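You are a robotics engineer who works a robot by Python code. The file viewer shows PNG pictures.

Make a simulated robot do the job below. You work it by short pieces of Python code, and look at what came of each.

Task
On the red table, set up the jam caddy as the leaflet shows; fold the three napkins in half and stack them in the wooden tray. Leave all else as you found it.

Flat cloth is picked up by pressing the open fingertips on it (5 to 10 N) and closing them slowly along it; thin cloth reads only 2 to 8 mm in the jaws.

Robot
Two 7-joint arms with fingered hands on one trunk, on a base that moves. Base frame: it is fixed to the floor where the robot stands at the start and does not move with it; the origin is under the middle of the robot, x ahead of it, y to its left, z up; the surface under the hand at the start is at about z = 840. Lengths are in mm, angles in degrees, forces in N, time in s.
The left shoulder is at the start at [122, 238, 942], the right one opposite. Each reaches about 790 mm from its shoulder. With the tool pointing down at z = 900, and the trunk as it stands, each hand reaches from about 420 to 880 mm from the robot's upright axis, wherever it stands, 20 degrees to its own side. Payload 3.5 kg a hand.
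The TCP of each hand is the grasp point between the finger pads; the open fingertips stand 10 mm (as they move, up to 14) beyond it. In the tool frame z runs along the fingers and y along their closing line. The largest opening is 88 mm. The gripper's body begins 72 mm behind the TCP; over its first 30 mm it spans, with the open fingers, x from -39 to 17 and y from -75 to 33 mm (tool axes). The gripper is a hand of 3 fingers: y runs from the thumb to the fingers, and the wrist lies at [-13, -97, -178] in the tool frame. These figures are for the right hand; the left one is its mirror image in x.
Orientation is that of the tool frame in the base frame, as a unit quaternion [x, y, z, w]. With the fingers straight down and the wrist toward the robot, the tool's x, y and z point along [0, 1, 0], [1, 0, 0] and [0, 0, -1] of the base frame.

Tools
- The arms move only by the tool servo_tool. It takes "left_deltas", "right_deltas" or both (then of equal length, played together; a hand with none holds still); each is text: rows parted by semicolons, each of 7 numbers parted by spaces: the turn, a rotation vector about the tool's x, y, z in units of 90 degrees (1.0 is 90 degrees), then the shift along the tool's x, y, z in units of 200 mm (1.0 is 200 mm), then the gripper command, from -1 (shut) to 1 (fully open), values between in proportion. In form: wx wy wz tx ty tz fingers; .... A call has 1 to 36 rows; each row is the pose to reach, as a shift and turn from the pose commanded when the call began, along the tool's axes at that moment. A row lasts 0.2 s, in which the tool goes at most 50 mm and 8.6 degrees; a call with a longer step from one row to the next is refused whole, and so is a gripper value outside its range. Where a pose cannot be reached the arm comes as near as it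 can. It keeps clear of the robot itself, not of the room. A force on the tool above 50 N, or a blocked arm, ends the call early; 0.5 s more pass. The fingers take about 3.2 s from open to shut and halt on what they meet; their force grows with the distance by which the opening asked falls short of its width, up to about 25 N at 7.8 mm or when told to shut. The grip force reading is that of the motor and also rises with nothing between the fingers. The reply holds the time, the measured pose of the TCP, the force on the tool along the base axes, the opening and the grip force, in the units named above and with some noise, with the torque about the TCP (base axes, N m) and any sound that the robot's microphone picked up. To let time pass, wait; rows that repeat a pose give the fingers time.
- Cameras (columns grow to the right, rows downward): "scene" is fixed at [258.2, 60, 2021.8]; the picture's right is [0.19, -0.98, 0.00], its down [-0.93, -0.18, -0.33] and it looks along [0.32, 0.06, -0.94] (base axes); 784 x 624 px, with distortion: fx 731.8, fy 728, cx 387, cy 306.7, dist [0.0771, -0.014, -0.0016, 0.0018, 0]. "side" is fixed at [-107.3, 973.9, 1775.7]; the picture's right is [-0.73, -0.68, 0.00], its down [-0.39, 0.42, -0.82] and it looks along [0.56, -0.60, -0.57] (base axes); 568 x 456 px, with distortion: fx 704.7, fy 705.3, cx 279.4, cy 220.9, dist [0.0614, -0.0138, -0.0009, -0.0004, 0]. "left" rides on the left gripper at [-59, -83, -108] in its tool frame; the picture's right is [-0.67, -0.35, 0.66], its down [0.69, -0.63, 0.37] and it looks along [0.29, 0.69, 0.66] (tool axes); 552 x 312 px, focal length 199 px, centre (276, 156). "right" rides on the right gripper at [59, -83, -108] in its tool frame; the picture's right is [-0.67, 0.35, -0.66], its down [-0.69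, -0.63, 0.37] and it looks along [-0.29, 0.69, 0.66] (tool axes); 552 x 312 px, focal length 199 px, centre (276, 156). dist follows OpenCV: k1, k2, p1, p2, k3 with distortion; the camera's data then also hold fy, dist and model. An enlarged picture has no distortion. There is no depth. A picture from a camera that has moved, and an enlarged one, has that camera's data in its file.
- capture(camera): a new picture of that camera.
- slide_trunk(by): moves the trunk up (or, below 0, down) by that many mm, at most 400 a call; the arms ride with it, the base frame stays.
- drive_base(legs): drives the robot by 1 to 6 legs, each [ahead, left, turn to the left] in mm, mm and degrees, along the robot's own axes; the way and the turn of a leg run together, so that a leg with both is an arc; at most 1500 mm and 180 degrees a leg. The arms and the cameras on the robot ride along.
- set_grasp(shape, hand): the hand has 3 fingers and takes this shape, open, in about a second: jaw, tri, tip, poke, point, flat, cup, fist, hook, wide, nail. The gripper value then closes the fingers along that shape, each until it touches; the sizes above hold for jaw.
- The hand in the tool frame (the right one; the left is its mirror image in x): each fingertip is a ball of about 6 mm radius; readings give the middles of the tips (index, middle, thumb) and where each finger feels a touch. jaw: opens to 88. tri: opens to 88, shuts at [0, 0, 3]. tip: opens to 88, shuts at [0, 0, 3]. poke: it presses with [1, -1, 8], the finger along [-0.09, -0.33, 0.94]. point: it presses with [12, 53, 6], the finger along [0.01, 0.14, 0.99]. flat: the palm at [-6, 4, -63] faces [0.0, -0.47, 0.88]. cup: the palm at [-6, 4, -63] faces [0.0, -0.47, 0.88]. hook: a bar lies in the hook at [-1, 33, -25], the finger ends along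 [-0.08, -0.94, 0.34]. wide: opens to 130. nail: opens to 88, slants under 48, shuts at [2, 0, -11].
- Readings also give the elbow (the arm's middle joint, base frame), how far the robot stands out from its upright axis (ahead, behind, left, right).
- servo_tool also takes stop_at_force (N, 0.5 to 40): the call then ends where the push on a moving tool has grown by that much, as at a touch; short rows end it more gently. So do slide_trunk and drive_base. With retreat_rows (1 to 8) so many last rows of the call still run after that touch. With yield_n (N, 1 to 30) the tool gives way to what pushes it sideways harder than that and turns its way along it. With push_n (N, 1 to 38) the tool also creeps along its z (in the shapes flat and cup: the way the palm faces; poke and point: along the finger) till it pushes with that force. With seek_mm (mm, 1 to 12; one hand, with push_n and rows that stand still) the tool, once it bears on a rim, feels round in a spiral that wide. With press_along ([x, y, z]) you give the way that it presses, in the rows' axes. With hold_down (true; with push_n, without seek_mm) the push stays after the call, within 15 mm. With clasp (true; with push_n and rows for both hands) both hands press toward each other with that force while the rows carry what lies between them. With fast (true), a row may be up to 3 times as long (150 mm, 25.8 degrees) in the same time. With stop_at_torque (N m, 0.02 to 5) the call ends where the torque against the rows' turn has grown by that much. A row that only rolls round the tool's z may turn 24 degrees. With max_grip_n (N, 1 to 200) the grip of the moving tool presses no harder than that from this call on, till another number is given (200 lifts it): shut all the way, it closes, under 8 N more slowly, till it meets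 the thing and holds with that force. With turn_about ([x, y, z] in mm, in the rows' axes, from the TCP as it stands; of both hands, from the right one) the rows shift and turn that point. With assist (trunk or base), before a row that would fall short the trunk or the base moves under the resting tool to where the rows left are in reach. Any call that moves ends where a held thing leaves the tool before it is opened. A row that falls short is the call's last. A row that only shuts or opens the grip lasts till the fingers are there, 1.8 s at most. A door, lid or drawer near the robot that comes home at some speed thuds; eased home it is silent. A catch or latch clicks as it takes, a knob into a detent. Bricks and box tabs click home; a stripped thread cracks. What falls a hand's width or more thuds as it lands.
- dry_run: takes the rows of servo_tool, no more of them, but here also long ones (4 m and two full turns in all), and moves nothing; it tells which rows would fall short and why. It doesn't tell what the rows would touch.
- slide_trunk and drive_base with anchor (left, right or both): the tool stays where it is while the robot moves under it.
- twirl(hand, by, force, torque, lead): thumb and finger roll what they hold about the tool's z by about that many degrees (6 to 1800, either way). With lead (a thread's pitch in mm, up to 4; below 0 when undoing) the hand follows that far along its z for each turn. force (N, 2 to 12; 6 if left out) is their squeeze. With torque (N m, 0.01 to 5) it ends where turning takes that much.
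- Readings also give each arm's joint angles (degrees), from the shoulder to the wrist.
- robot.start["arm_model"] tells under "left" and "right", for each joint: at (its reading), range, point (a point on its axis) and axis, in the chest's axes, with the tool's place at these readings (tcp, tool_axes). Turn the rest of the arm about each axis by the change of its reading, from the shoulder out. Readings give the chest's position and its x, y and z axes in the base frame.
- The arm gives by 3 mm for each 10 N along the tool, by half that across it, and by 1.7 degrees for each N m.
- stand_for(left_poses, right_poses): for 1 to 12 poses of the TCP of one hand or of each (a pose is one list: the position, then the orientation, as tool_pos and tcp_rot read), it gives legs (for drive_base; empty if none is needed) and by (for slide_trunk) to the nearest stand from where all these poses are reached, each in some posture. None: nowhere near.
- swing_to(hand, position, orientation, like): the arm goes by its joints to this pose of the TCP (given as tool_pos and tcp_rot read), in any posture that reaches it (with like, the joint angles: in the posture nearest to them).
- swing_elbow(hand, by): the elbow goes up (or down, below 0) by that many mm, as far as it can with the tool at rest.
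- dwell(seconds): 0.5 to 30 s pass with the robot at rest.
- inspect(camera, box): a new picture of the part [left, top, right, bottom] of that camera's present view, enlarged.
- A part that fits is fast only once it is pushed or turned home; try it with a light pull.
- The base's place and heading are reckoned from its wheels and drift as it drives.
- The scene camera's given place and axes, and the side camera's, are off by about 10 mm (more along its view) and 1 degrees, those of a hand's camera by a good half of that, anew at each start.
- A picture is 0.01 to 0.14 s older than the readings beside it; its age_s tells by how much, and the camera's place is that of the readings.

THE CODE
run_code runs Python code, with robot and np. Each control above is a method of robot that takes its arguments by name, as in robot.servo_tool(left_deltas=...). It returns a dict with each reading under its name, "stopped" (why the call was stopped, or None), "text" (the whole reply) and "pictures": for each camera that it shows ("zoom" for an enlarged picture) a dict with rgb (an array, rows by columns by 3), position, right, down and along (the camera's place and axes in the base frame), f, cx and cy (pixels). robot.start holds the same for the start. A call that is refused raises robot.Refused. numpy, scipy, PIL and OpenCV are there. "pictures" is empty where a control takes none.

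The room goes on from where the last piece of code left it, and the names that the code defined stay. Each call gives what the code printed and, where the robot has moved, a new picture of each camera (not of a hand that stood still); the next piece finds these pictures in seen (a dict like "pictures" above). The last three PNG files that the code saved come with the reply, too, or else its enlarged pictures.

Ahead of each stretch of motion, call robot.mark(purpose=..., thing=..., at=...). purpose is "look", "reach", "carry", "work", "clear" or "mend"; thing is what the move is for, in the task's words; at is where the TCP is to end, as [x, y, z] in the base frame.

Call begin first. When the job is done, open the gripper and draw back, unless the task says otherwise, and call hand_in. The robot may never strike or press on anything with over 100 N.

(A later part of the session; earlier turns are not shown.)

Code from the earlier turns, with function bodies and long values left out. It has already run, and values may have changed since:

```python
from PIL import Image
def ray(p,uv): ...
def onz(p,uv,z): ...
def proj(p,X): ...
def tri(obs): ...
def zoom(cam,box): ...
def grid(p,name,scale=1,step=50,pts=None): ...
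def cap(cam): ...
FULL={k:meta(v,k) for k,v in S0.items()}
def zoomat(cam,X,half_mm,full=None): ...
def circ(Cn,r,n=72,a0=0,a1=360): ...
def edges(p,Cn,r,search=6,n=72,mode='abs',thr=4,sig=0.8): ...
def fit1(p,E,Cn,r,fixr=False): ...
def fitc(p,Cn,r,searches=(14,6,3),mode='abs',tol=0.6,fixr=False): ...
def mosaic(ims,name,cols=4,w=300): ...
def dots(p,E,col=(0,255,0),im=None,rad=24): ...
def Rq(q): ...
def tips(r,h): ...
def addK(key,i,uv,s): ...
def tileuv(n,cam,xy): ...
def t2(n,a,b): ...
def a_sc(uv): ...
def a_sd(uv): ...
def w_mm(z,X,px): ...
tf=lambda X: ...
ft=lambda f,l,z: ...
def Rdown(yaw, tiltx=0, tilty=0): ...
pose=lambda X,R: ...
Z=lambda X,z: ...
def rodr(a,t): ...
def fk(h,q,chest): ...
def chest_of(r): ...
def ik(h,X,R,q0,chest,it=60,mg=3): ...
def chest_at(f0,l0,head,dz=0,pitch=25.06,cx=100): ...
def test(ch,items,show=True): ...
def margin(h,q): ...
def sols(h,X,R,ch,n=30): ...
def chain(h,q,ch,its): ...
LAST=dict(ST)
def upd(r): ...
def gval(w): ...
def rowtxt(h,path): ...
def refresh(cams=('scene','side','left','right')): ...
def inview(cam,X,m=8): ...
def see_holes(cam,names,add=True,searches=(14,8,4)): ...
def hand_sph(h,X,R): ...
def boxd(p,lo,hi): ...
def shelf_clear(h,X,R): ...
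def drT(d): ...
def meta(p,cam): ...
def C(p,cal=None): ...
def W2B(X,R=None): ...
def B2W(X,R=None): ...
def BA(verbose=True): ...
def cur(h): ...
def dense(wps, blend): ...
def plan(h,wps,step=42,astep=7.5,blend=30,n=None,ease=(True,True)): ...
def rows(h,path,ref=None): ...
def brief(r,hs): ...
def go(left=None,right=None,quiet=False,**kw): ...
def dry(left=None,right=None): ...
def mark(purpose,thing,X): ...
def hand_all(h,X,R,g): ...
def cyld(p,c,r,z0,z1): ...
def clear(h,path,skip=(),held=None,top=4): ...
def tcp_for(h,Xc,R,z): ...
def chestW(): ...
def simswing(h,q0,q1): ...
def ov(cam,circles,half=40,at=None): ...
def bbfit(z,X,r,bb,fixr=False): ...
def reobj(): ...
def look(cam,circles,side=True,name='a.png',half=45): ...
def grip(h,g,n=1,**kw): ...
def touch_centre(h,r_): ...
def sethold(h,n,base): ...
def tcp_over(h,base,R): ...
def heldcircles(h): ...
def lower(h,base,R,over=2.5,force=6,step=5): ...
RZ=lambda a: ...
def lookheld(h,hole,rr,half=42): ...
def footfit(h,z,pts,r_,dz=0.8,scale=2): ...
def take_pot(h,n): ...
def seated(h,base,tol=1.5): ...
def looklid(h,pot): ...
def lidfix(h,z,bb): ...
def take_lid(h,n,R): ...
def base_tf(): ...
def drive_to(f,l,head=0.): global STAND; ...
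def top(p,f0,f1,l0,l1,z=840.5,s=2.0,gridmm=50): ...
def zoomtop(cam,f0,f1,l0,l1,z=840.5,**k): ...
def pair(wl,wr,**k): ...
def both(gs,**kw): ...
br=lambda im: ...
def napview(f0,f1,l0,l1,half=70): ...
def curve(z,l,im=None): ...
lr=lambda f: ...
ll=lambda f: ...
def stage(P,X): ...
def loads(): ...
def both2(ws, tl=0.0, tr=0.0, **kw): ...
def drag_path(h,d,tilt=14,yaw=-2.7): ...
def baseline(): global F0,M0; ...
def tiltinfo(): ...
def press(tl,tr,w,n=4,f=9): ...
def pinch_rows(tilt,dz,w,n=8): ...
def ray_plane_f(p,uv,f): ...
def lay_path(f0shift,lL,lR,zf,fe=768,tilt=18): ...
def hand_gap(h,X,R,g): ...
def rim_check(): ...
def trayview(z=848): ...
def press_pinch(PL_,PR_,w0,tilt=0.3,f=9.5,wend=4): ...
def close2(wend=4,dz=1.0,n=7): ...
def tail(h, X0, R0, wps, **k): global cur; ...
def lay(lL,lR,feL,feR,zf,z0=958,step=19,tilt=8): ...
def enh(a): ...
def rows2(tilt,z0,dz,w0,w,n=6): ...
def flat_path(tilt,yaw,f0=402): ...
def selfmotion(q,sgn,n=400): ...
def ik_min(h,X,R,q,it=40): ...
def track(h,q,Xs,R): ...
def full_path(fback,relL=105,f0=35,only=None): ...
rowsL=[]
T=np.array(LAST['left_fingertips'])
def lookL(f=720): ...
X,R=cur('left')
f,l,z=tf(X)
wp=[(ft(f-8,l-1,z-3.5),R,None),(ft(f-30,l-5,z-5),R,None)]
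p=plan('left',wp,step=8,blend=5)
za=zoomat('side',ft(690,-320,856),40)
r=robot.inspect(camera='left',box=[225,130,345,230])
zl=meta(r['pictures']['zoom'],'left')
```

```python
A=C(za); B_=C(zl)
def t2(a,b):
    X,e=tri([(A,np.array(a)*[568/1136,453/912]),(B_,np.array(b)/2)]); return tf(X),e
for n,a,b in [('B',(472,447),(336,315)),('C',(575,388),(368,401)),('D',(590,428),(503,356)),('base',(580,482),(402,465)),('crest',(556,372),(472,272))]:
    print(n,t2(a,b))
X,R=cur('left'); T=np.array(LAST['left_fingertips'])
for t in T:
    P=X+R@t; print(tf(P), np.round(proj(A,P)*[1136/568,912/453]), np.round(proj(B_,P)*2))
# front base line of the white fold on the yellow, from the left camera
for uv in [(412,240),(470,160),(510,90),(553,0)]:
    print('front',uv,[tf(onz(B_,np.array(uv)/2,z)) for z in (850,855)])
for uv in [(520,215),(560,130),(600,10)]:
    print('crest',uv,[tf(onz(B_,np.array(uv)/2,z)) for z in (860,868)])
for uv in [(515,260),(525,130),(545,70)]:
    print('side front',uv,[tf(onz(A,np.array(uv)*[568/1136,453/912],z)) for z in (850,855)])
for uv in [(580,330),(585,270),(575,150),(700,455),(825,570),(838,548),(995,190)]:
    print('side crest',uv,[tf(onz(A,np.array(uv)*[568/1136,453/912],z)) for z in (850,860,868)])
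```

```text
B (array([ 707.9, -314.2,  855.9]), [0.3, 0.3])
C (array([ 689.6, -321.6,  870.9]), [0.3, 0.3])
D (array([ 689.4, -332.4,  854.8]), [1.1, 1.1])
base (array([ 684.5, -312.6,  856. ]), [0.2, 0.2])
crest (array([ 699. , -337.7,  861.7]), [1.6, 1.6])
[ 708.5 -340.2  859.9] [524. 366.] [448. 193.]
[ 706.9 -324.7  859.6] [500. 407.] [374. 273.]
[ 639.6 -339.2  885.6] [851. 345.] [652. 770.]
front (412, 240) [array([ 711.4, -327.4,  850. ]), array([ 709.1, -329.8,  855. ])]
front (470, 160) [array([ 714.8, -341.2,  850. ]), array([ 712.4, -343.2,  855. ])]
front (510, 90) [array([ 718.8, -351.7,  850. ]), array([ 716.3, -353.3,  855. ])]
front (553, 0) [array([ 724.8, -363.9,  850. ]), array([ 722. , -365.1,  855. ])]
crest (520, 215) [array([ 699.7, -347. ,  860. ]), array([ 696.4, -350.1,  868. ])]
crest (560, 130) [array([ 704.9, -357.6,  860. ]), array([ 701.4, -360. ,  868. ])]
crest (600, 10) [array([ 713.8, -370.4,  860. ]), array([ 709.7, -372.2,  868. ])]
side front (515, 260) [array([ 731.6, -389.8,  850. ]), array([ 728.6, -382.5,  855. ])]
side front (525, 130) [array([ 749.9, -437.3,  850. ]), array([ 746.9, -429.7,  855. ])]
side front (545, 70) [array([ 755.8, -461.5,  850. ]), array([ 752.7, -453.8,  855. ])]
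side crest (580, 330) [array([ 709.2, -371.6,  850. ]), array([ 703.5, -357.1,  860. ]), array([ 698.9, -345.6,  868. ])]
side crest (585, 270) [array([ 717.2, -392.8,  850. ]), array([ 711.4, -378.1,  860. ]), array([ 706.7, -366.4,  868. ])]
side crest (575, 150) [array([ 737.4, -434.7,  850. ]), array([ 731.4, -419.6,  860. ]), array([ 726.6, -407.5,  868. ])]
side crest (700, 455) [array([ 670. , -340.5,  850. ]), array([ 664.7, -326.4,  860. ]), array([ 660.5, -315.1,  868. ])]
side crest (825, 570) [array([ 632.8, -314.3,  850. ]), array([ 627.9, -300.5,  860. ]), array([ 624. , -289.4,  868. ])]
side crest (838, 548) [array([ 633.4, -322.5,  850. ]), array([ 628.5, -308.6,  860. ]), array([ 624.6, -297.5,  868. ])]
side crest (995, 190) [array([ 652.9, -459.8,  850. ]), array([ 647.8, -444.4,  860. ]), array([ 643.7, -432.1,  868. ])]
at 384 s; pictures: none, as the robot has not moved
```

```python
sg=-1 if (Rdown(5,-20).T@cur('left')[1]).trace()>(Rdown(5,20).T@cur('left')[1]).trace() else 1
print('sg',sg)
def poseF(f,l,z,w,tl,yaw=5):
    Rk=Rdown(yaw,sg*tl); return (ft(f,l,z)-Rk@np.array([2.5,5.5+w/2,3.4]),Rk,gval(w))
seq=[(710,-332.6,862,56,19.6),(715,-334,865.5,50.5,19),(721,-338,867,45,18.4),(726,-343,867,39.5,17.7),(729,-348,866,34,17),(730,-352,864,29,16.4),(730,-354,861,28,16),(729.5,-354.5,858.6,28,16),(729.5,-354.5,857.8,28,16)]
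p=[poseF(*s,yaw=5+5*min(1,(i+1)/6)) for i,s in enumerate(seq)]
mark('reach','white napkin',p[-1][0])
r=go(left=p,stop_at_force=6)
tiltinfo()
X,R=cur('left'); T=np.array(LAST['left_fingertips']); print([tf(X+R@t) for t in T])
lookL(700)
```

```text
sg 1
left t 386.8 tf [ 712.8 -360.2  866.2] F [1.6, 1.9, 2.0] w 29.5 gf 0.0 q [90, 24, -46, 53, 83, -108, 84] elb [437.0, -192.0, 1019.0]
  >> left joints allow a turn about the tool's z of: [70.0, -30.0]
   err left [ 0.4  0.  -0.2] 0.6
left tilt 16.56 roll -0.07 tip z [857.9 857.7 869.1] F [2.1 1.3 2. ] M [-0.18, 0.35, 0.14]
right tilt 7.98 roll -0.2 tip z [863.5 864.2 865.9] F [-0.4  0.2  1.6] M [-0.2, -0.04, 0.0]
[array([ 731.7, -362.3,  857.9]), array([ 729.3, -348. ,  857.7]), array([ 693.1, -363.1,  869.1])]
at 387 s; pictures: scene, left, side, a.png, b.png, c.png
```

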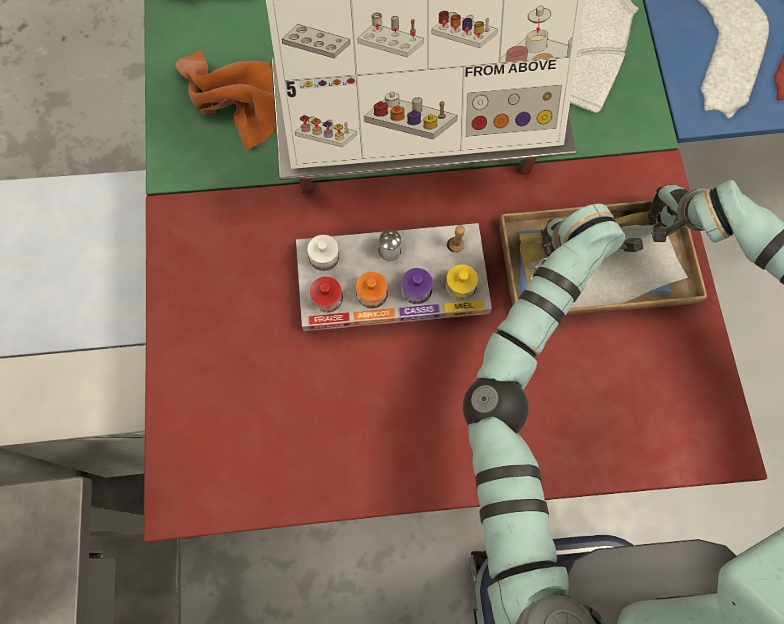

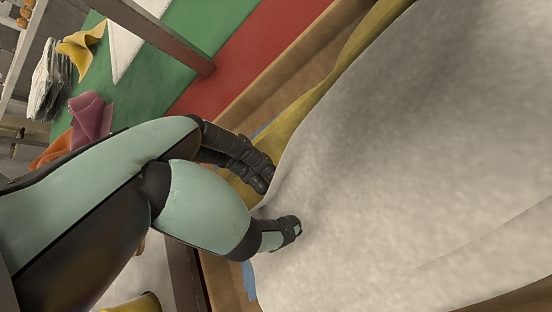

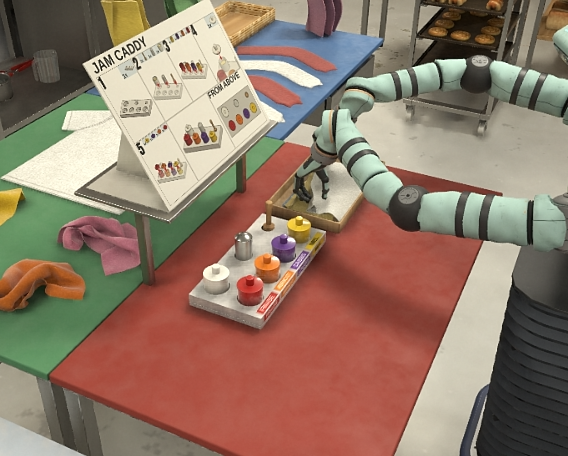

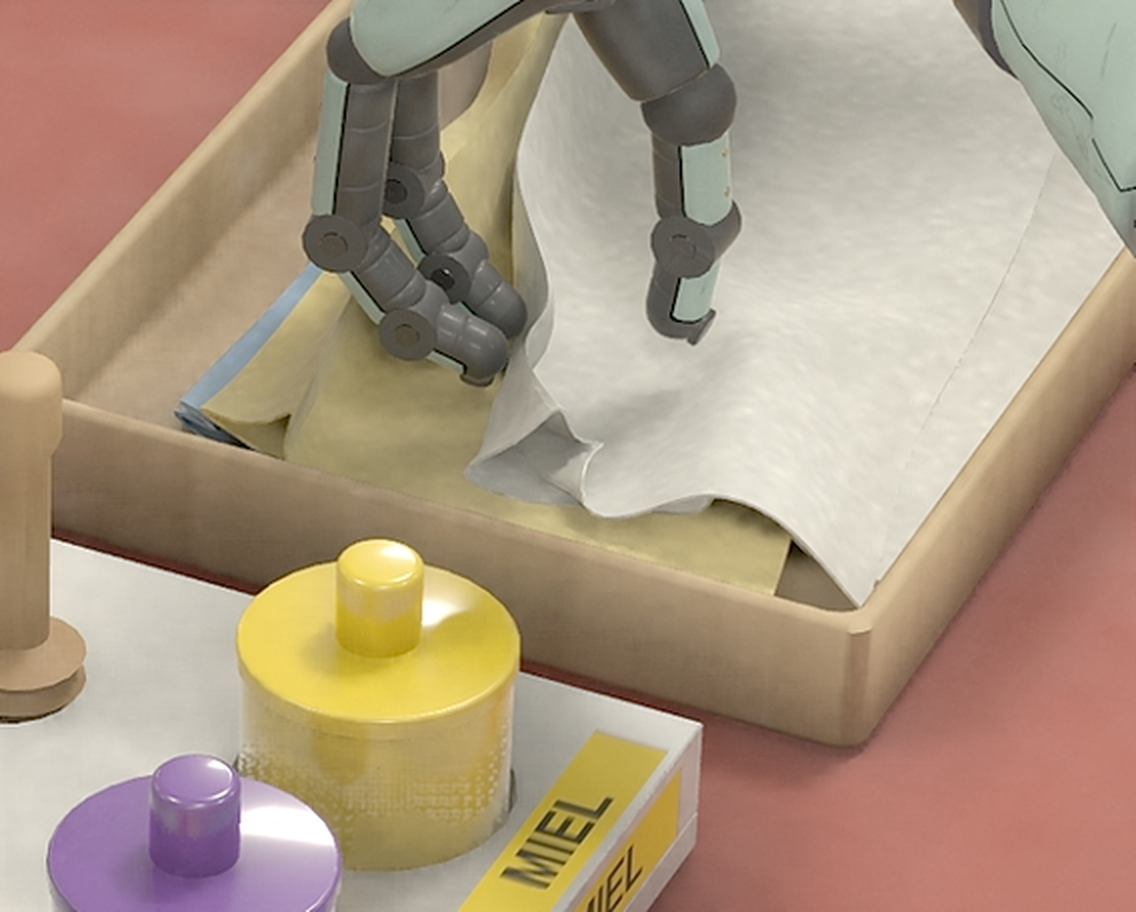

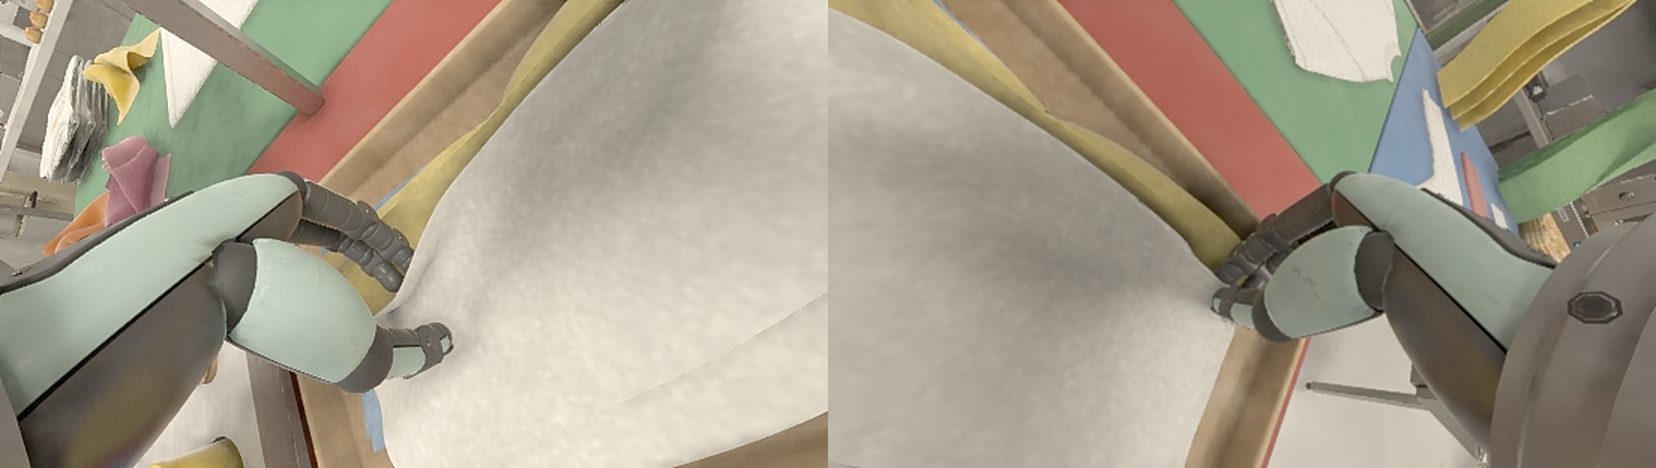

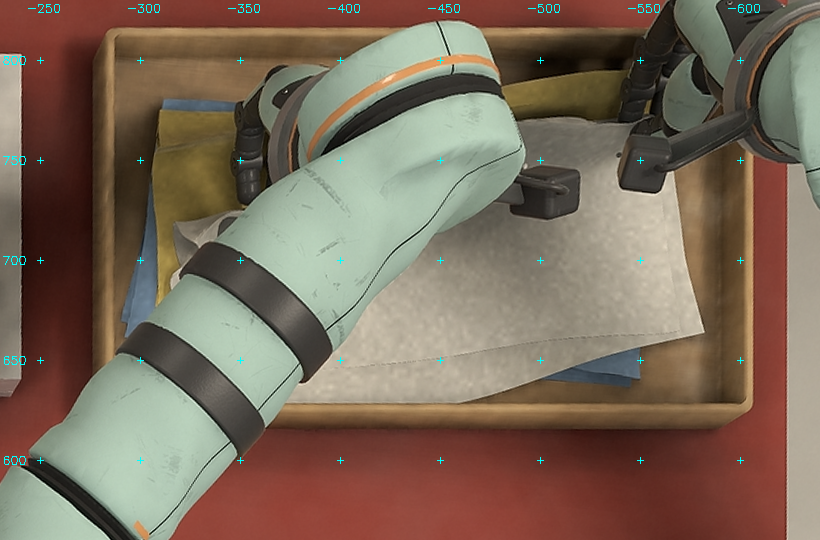

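```python
seq=[(728.5,-354.8,857.8,24,16.5),(726,-355.2,858,19.5,17),(723.5,-355.6,858.4,15,17),(721.5,-356,859.2,10.5,17),(720,-356.2,860,6.5,17),(719.5,-356.3,860.4,2.5,17),(719.5,-356.3,860.4,2.5,17),(719.5,-356.3,860.4,2.5,17)]
p=[poseF(*s,yaw=10) for s in seq]
mark('reach','white napkin',p[-1][0])
r=go(left=p,max_grip_n=6)
tiltinfo()
X,R=cur('left'); T=np.array(LAST['left_fingertips']); print([tf(X+R@t) for t in T])
lookL(700)
```

```text
left t 389.9 tf [ 714.1 -359.5  865.7] F [0.4, 1.6, 0.8] w 9.4 gf 5.9 q [90, 23, -46, 52, 83, -108, 83] elb [437.0, -194.0, 1020.0]
  >> left_mean force: [0.74, 1.28, 0.69] | right_mean force: [-0.53, 0.09, 1.58] | left joints allow a turn about the tool's z of: [60.0, -30.0]
   err left [-0.5  0.   0.1] 0.58
left tilt 16.49 roll 0.28 tip z [861.9 861.  865.9] F [0.9 1.4 0.8] M [-0.12, 0.13, -0.04]
right tilt 7.98 roll -0.2 tip z [863.5 864.2 865.9] F [-0.5  0.1  1.6] M [-0.19, -0.05, -0.03]
[array([ 720.9, -363.7,  861.9]), array([ 719.7, -349.7,  861. ]), array([ 709.3, -361.2,  865.9])]
at 390 s; pictures: scene, left, side, a.png, b.png, c.png
```

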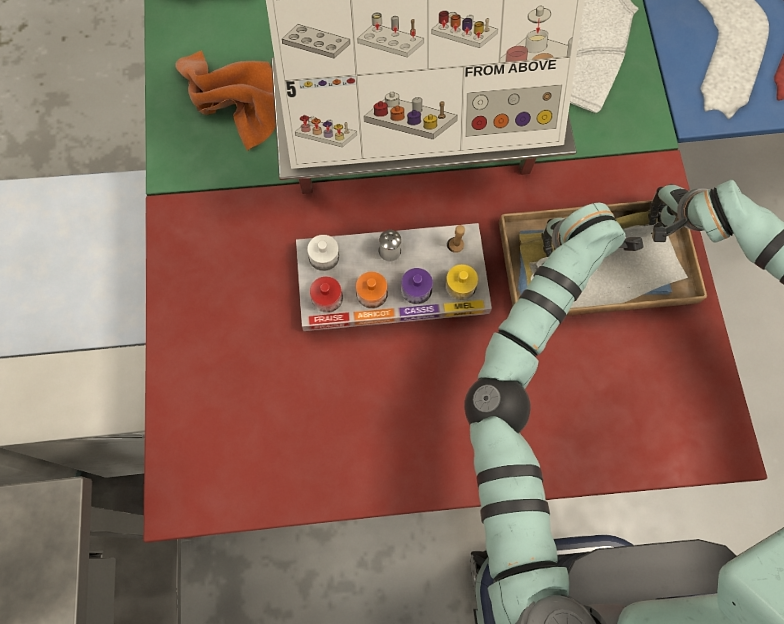

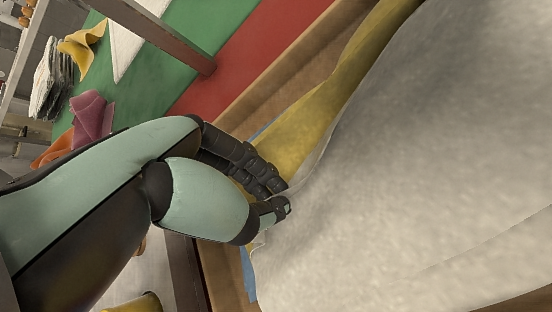

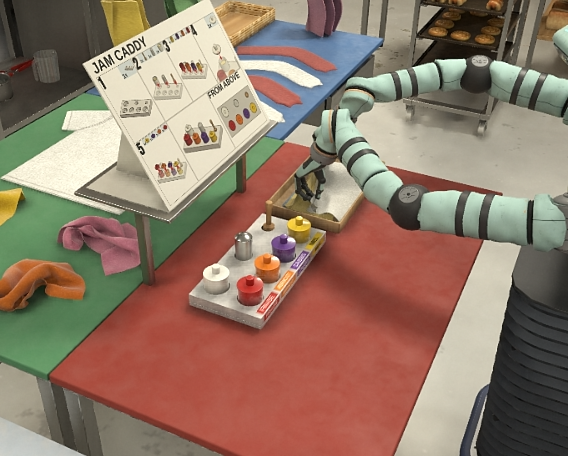

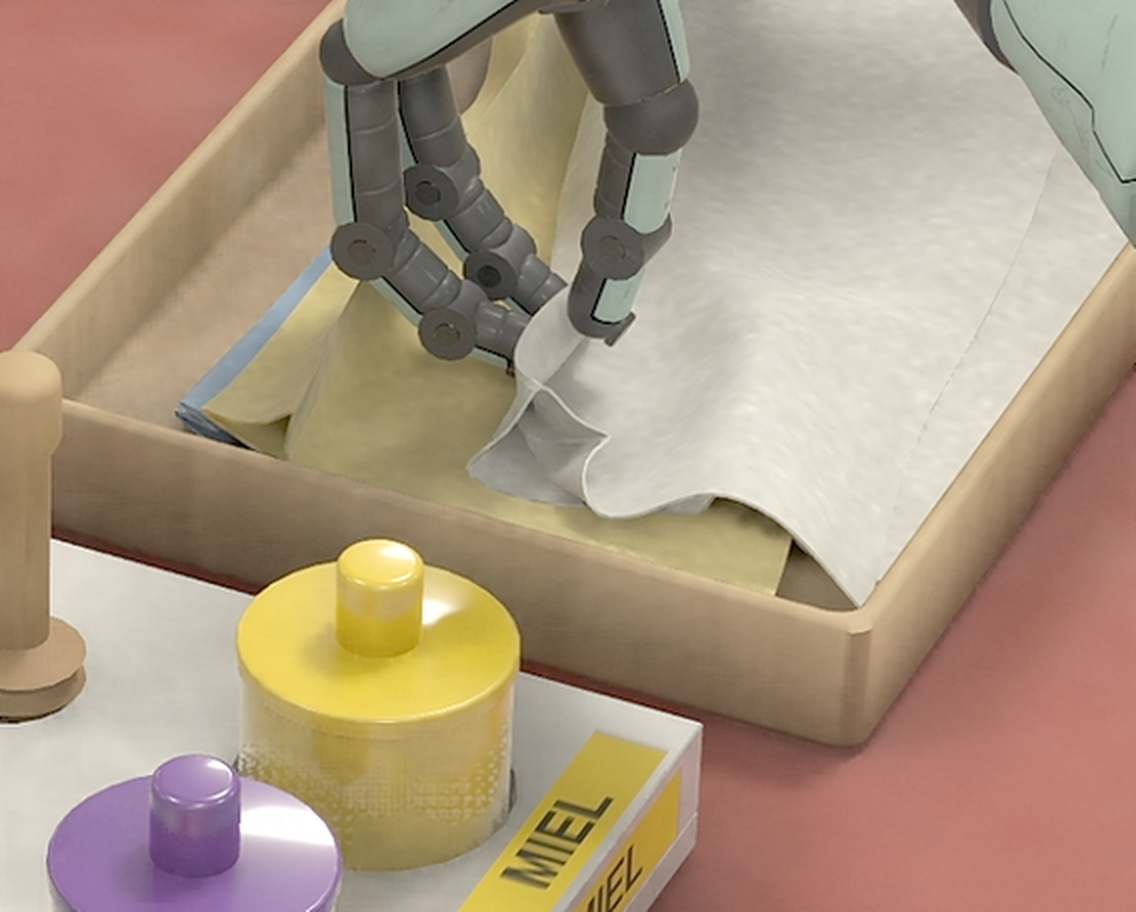

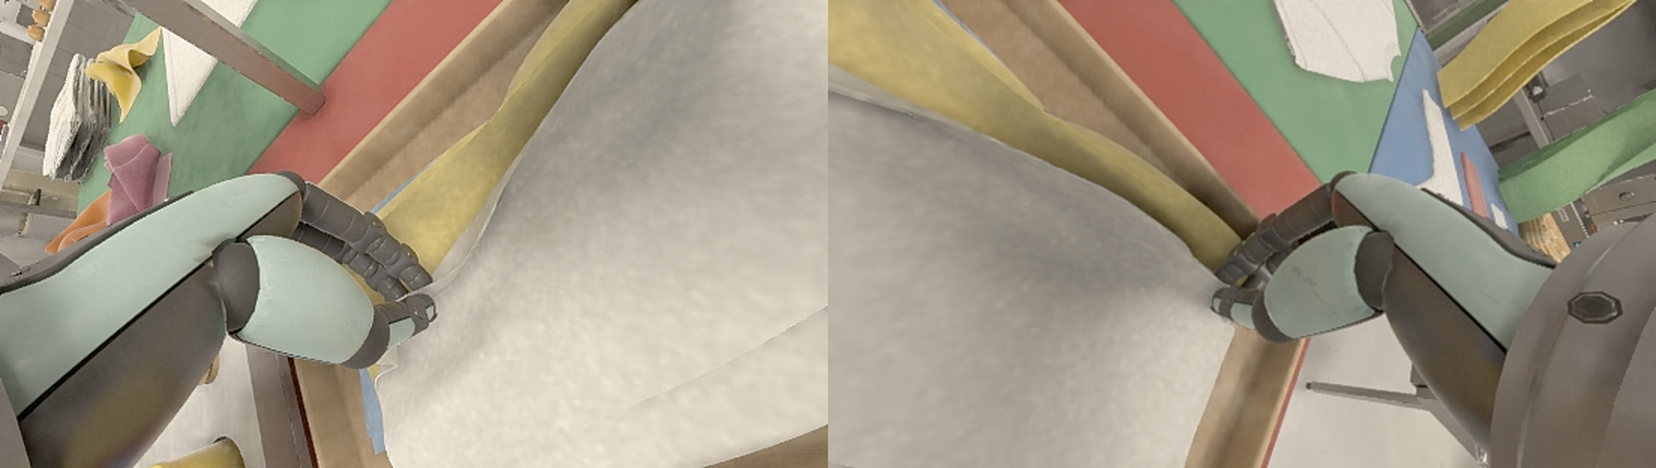

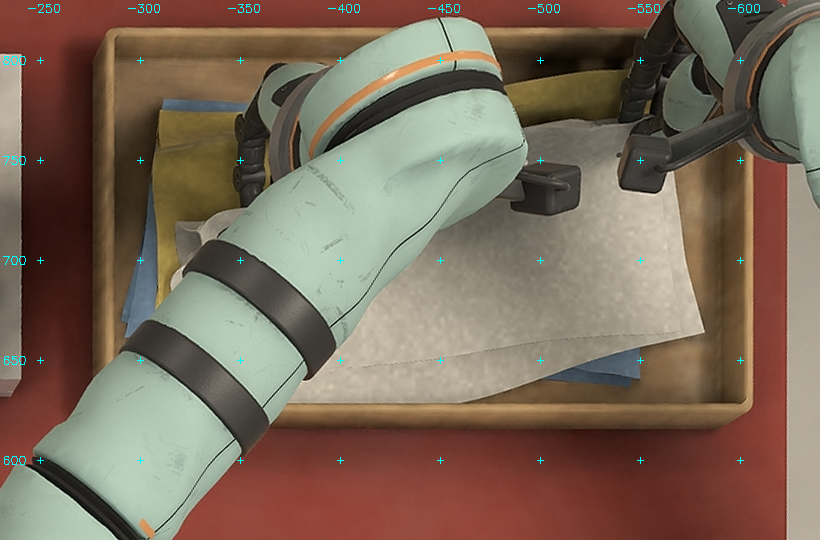

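```python
p=plan('left',[(ft(735,-355,869),Rdown(7,13),None),(ft(759,-352,869),Rdown(4,10),None)],step=9,blend=8)
dry(p,None)
mark('work','white napkin',p[-1][0])
r=go(left=p,stop_at_force=7)
tiltinfo(); lookL(700)
```

```text
dry 8 every row is in reach
left t 393.0 tf [ 758.8 -351.5  868.6] F [0.8, 0.1, 0.2] w 8.3 gf 5.7 q [94, 21, -46, 40, 74, -92, 65] elb [439.0, -211.0, 1034.0]
  >> left joints allow a turn about the tool's z of: [40.0, -20.0]
   err left [-0.3  0.4 -0.4] 0.29
left tilt 10.02 roll -0.19 tip z [865.7 865.8 868.3] F [ 0.8 -0.1  0.2] M [0.21, 0.21, 0.03]
right tilt 7.98 roll -0.2 tip z [863.5 864.2 865.9] F [-0.4  0.2  1.5] M [-0.22, -0.07, -0.01]
at 394 s; pictures: scene, left, side, a.png, b.png, c.png
```

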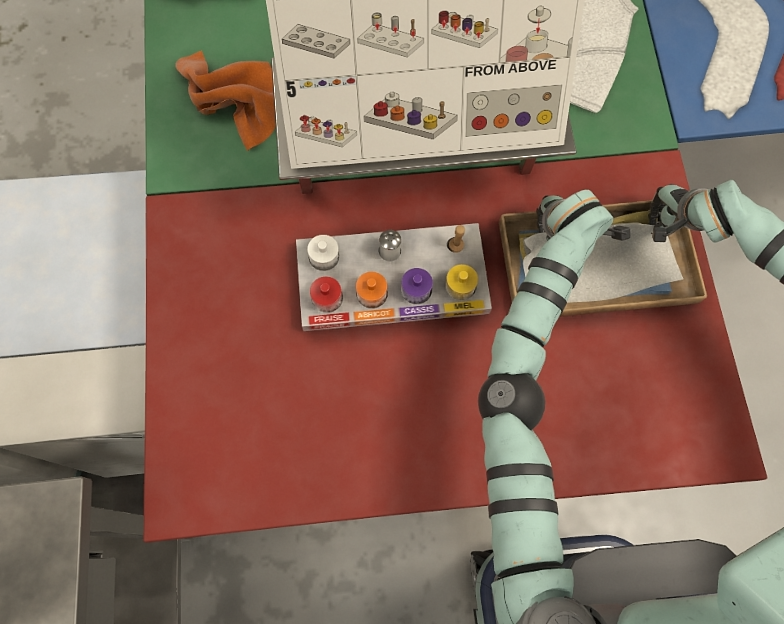

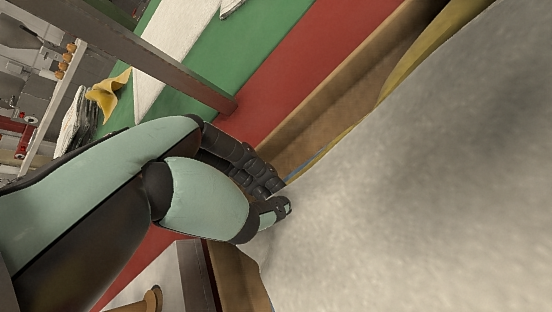

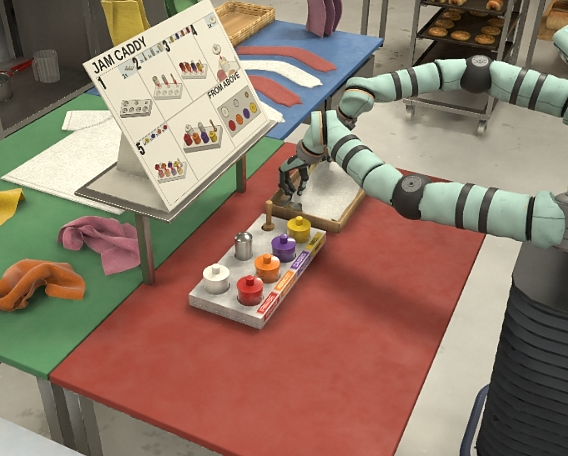

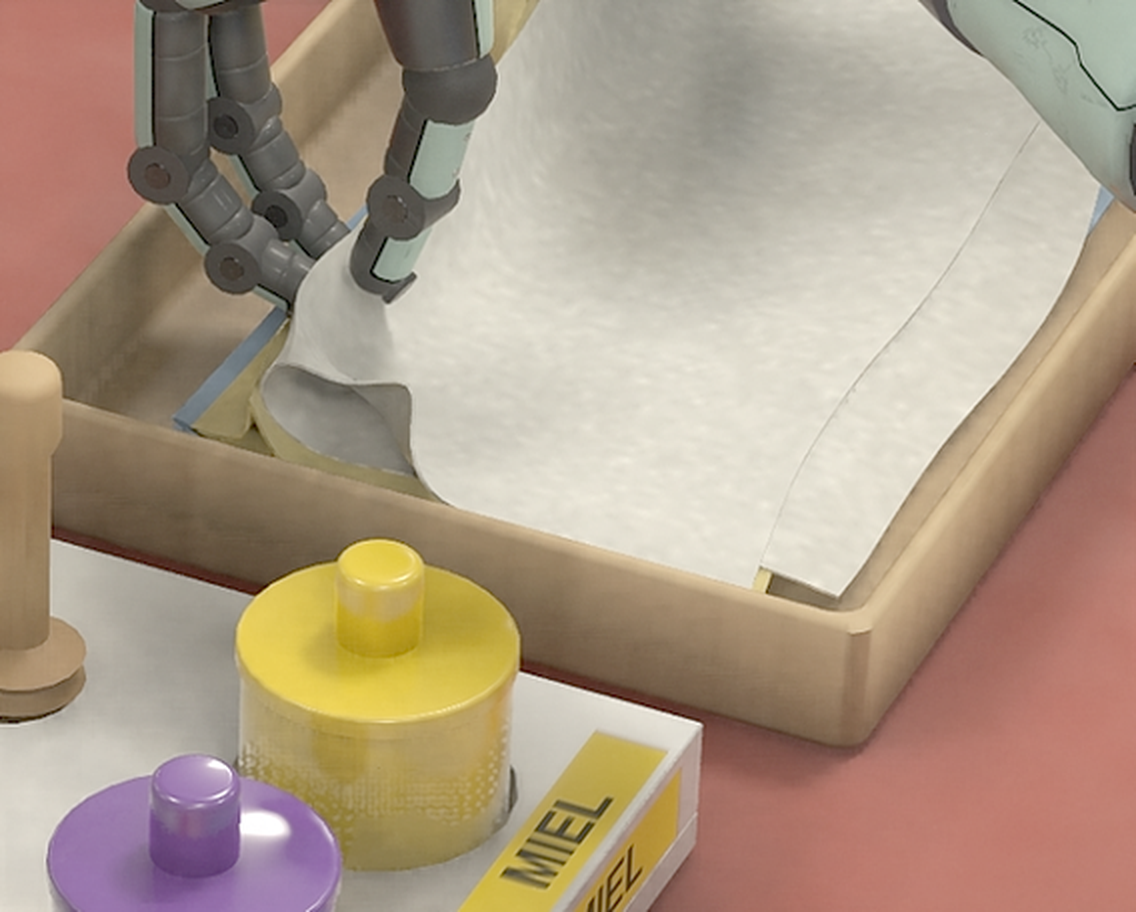

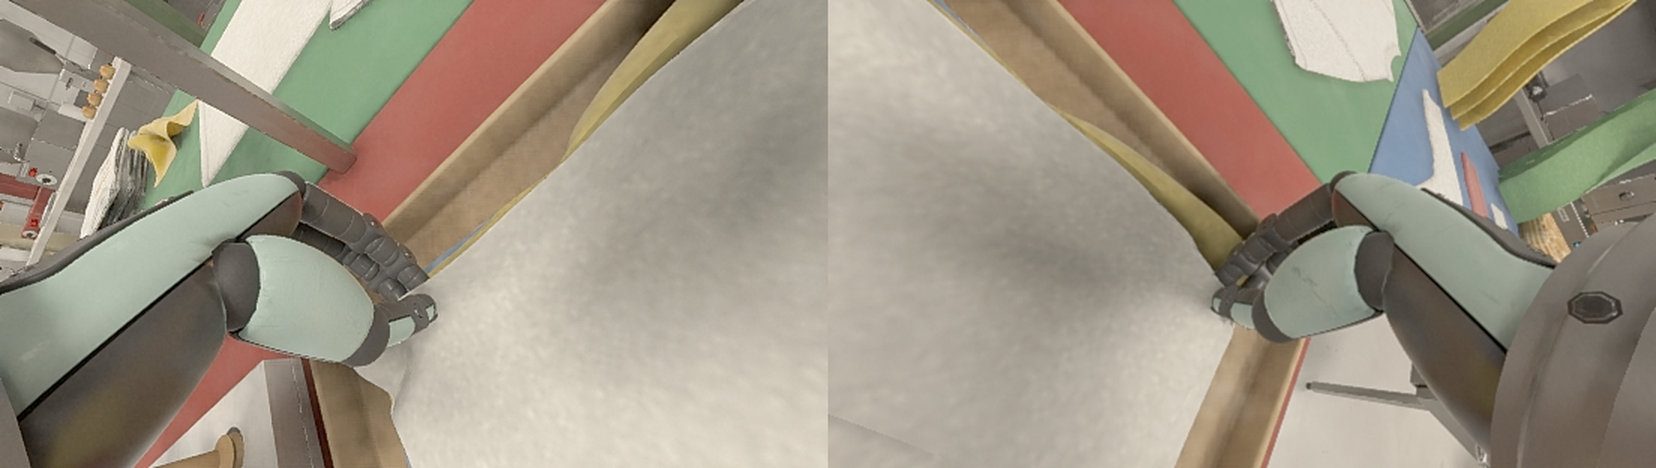

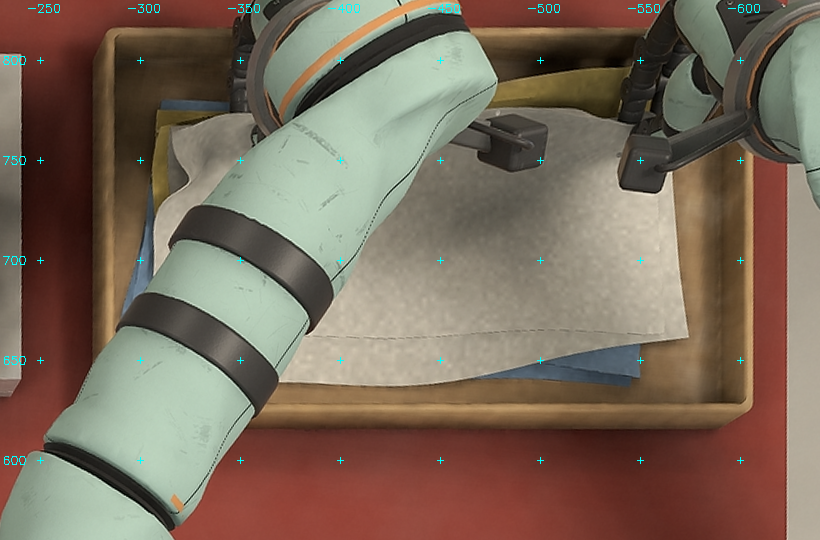

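```python
XL,RL=cur('left'); XR,RR=cur('right')
fl,ll,zl_=tf(XL); fr,lr,zr=tf(XR)
def rel(f,l,z,R):
    return [(ft(f,l,z),R,gval(10)),(ft(f-1,l,z),R,gval(15)),(ft(f-2,l,z+1),R,gval(20)),(ft(f-2,l,z+4),R,gval(22)),(ft(f-3,l,z+12),R,gval(22)),(ft(f-5,l,z+24),R,gval(22)),(ft(f-10,l,z+34),R,gval(22)),(ft(f-15,l,z+39),R,gval(22))]
pl=rel(fl,ll,zl_,RL); pr=rel(fr,lr,zr,RR)
dry(pl,pr)
mark('clear','white napkin',pl[-1][0])
r=go(left=pl,right=pr,max_grip_n=200)
tiltinfo(); trayview(852)
```

```text
dry 8 every row is in reach
left t 397.6 tf [ 744.6 -351.9  908.1] F [1.9, 3.5, -0.8] w 22.0 gf 0.1 q [94, 24, -44, 49, 78, -101, 72] elb [441.0, -195.0, 1043.0]
right t 397.6 tf [ 745.7 -540.8  906.4] F [0.4, 0.2, -0.4] w 20.9 gf 0.2 q [112, 39, -97, 58, -109, 70, -152] elb [437.0, -715.0, 1136.0]
  >> left joints allow a turn about the tool's z of: [50.0, -30.0] | right joints allow a turn about the tool's z of: [50.0, -10.0]
   err left [ 0.8 -0.1  0.5] 0.16
   err right [-0.6 -0.4  0.3] 0.0
left tilt 10.02 roll -0.2 tip z [901.9 902.  908.6] F [ 2.8  2.8 -0.8] M [-0.34, 0.28, -0.25]
right tilt 7.98 roll -0.2 tip z [900.7 900.7 906.9] F [ 0.4  0.1 -0.4] M [0.01, -0.17, 0.02]
at 398 s; pictures: scene, right, left, side, a.png, b.png, c.png
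```

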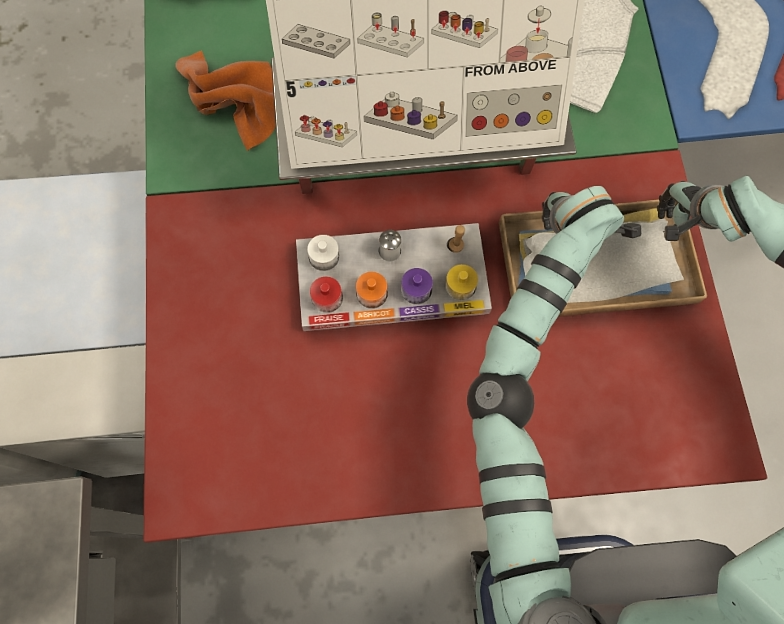

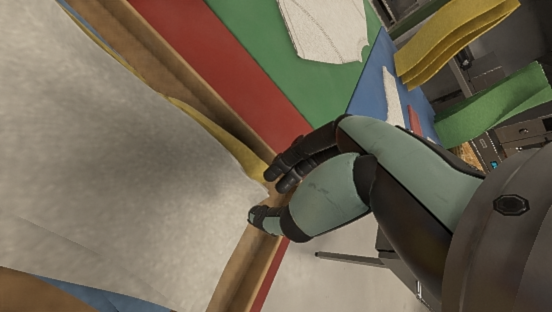

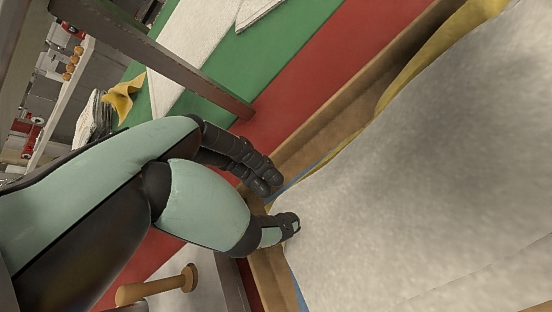

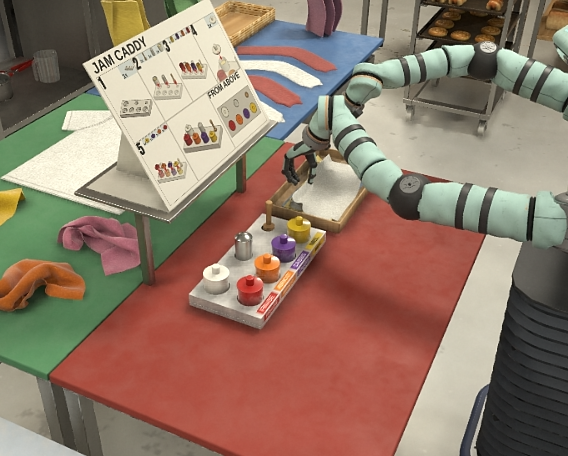

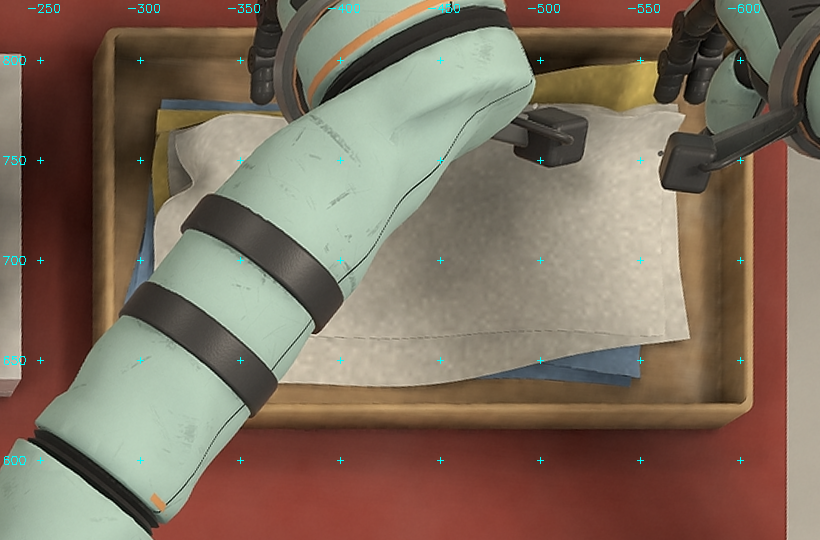

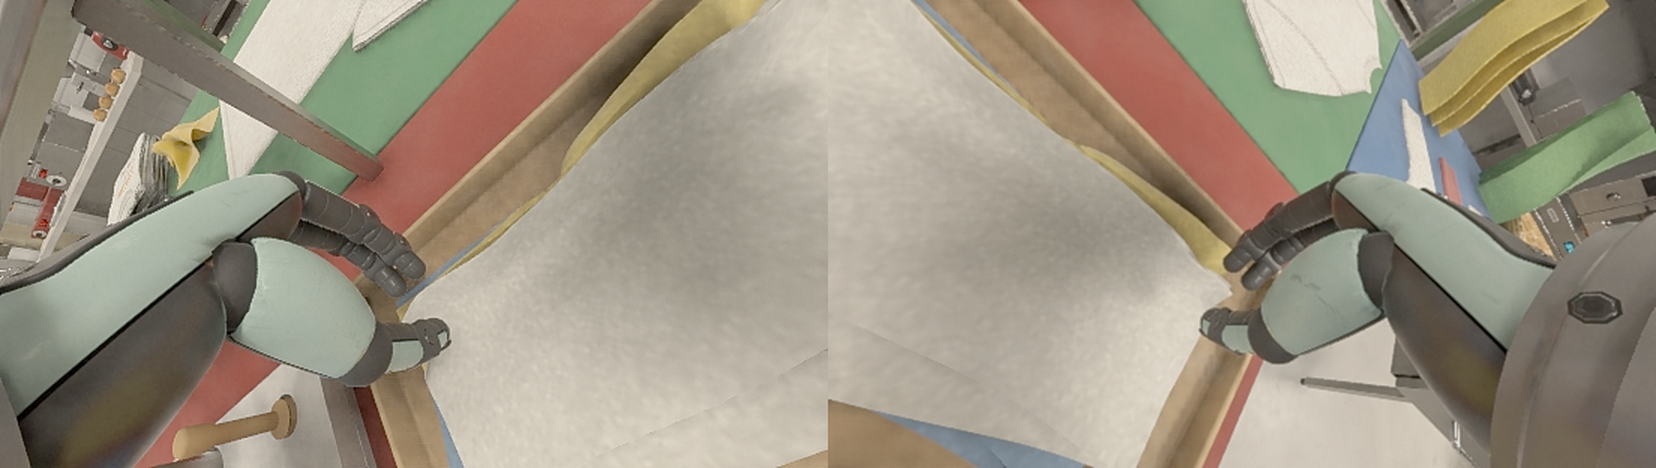

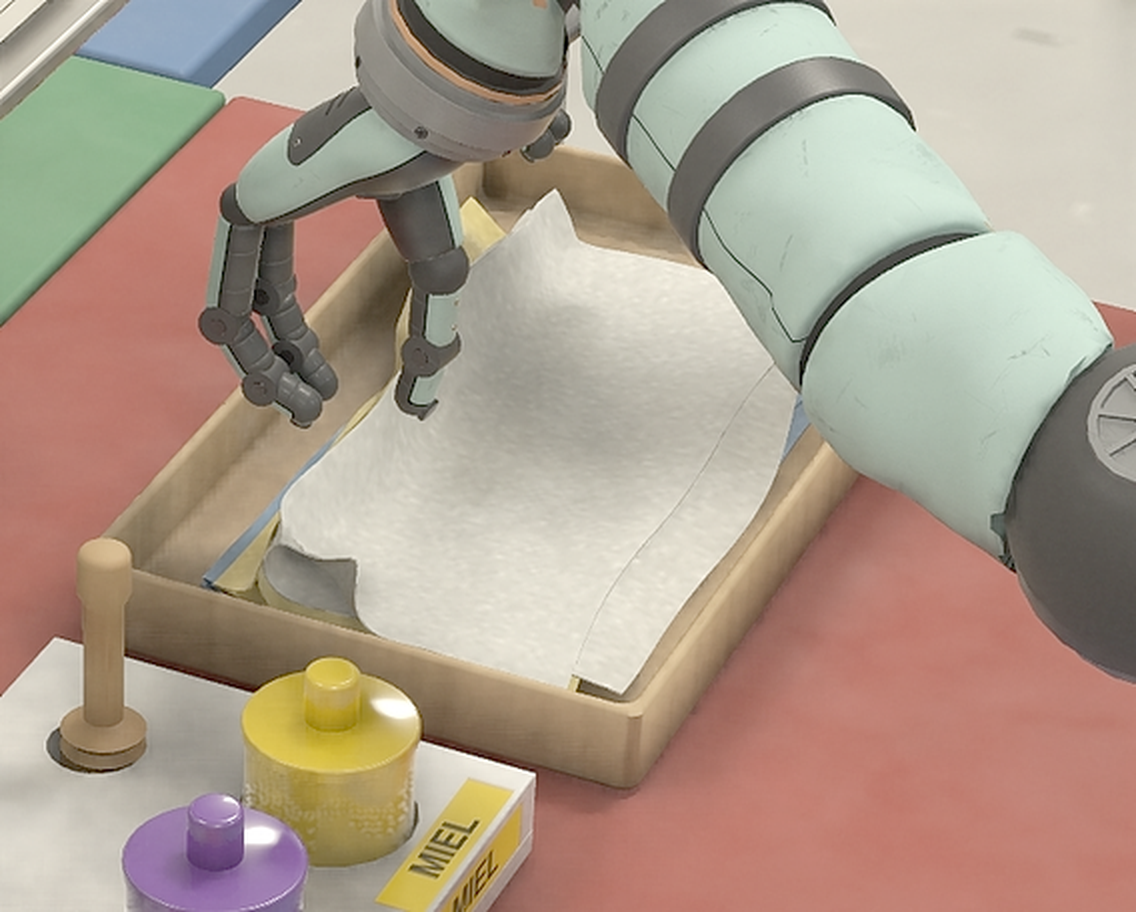

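```python
s1=zoomat('side',ft(765,-545,865),60); s2=zoomat('side',ft(750,-325,865),60)
c1=zoomat('scene',ft(765,-545,865),60); c2=zoomat('scene',ft(750,-325,865),60)
print(s1['rgb'].shape,c1['rgb'].shape)
def big(p,W=784,H=624): return np.array(Image.fromarray(enh(br(p['rgb']))).resize((W,H),Image.LANCZOS))
Image.fromarray(np.hstack([big(s1),big(c1)])).save('a.png')
Image.fromarray(np.hstack([big(s2),big(c2)])).save('b.png')
r=robot.inspect(camera='right',box=[150,90,330,250]); zr_=meta(r['pictures']['zoom'],'right')
Image.fromarray(big(zr_,1104,624)).save('c.png')
```

```text
(453, 568, 3) (630, 784, 3)
at 398 s; pictures: a.png, b.png, c.png
```

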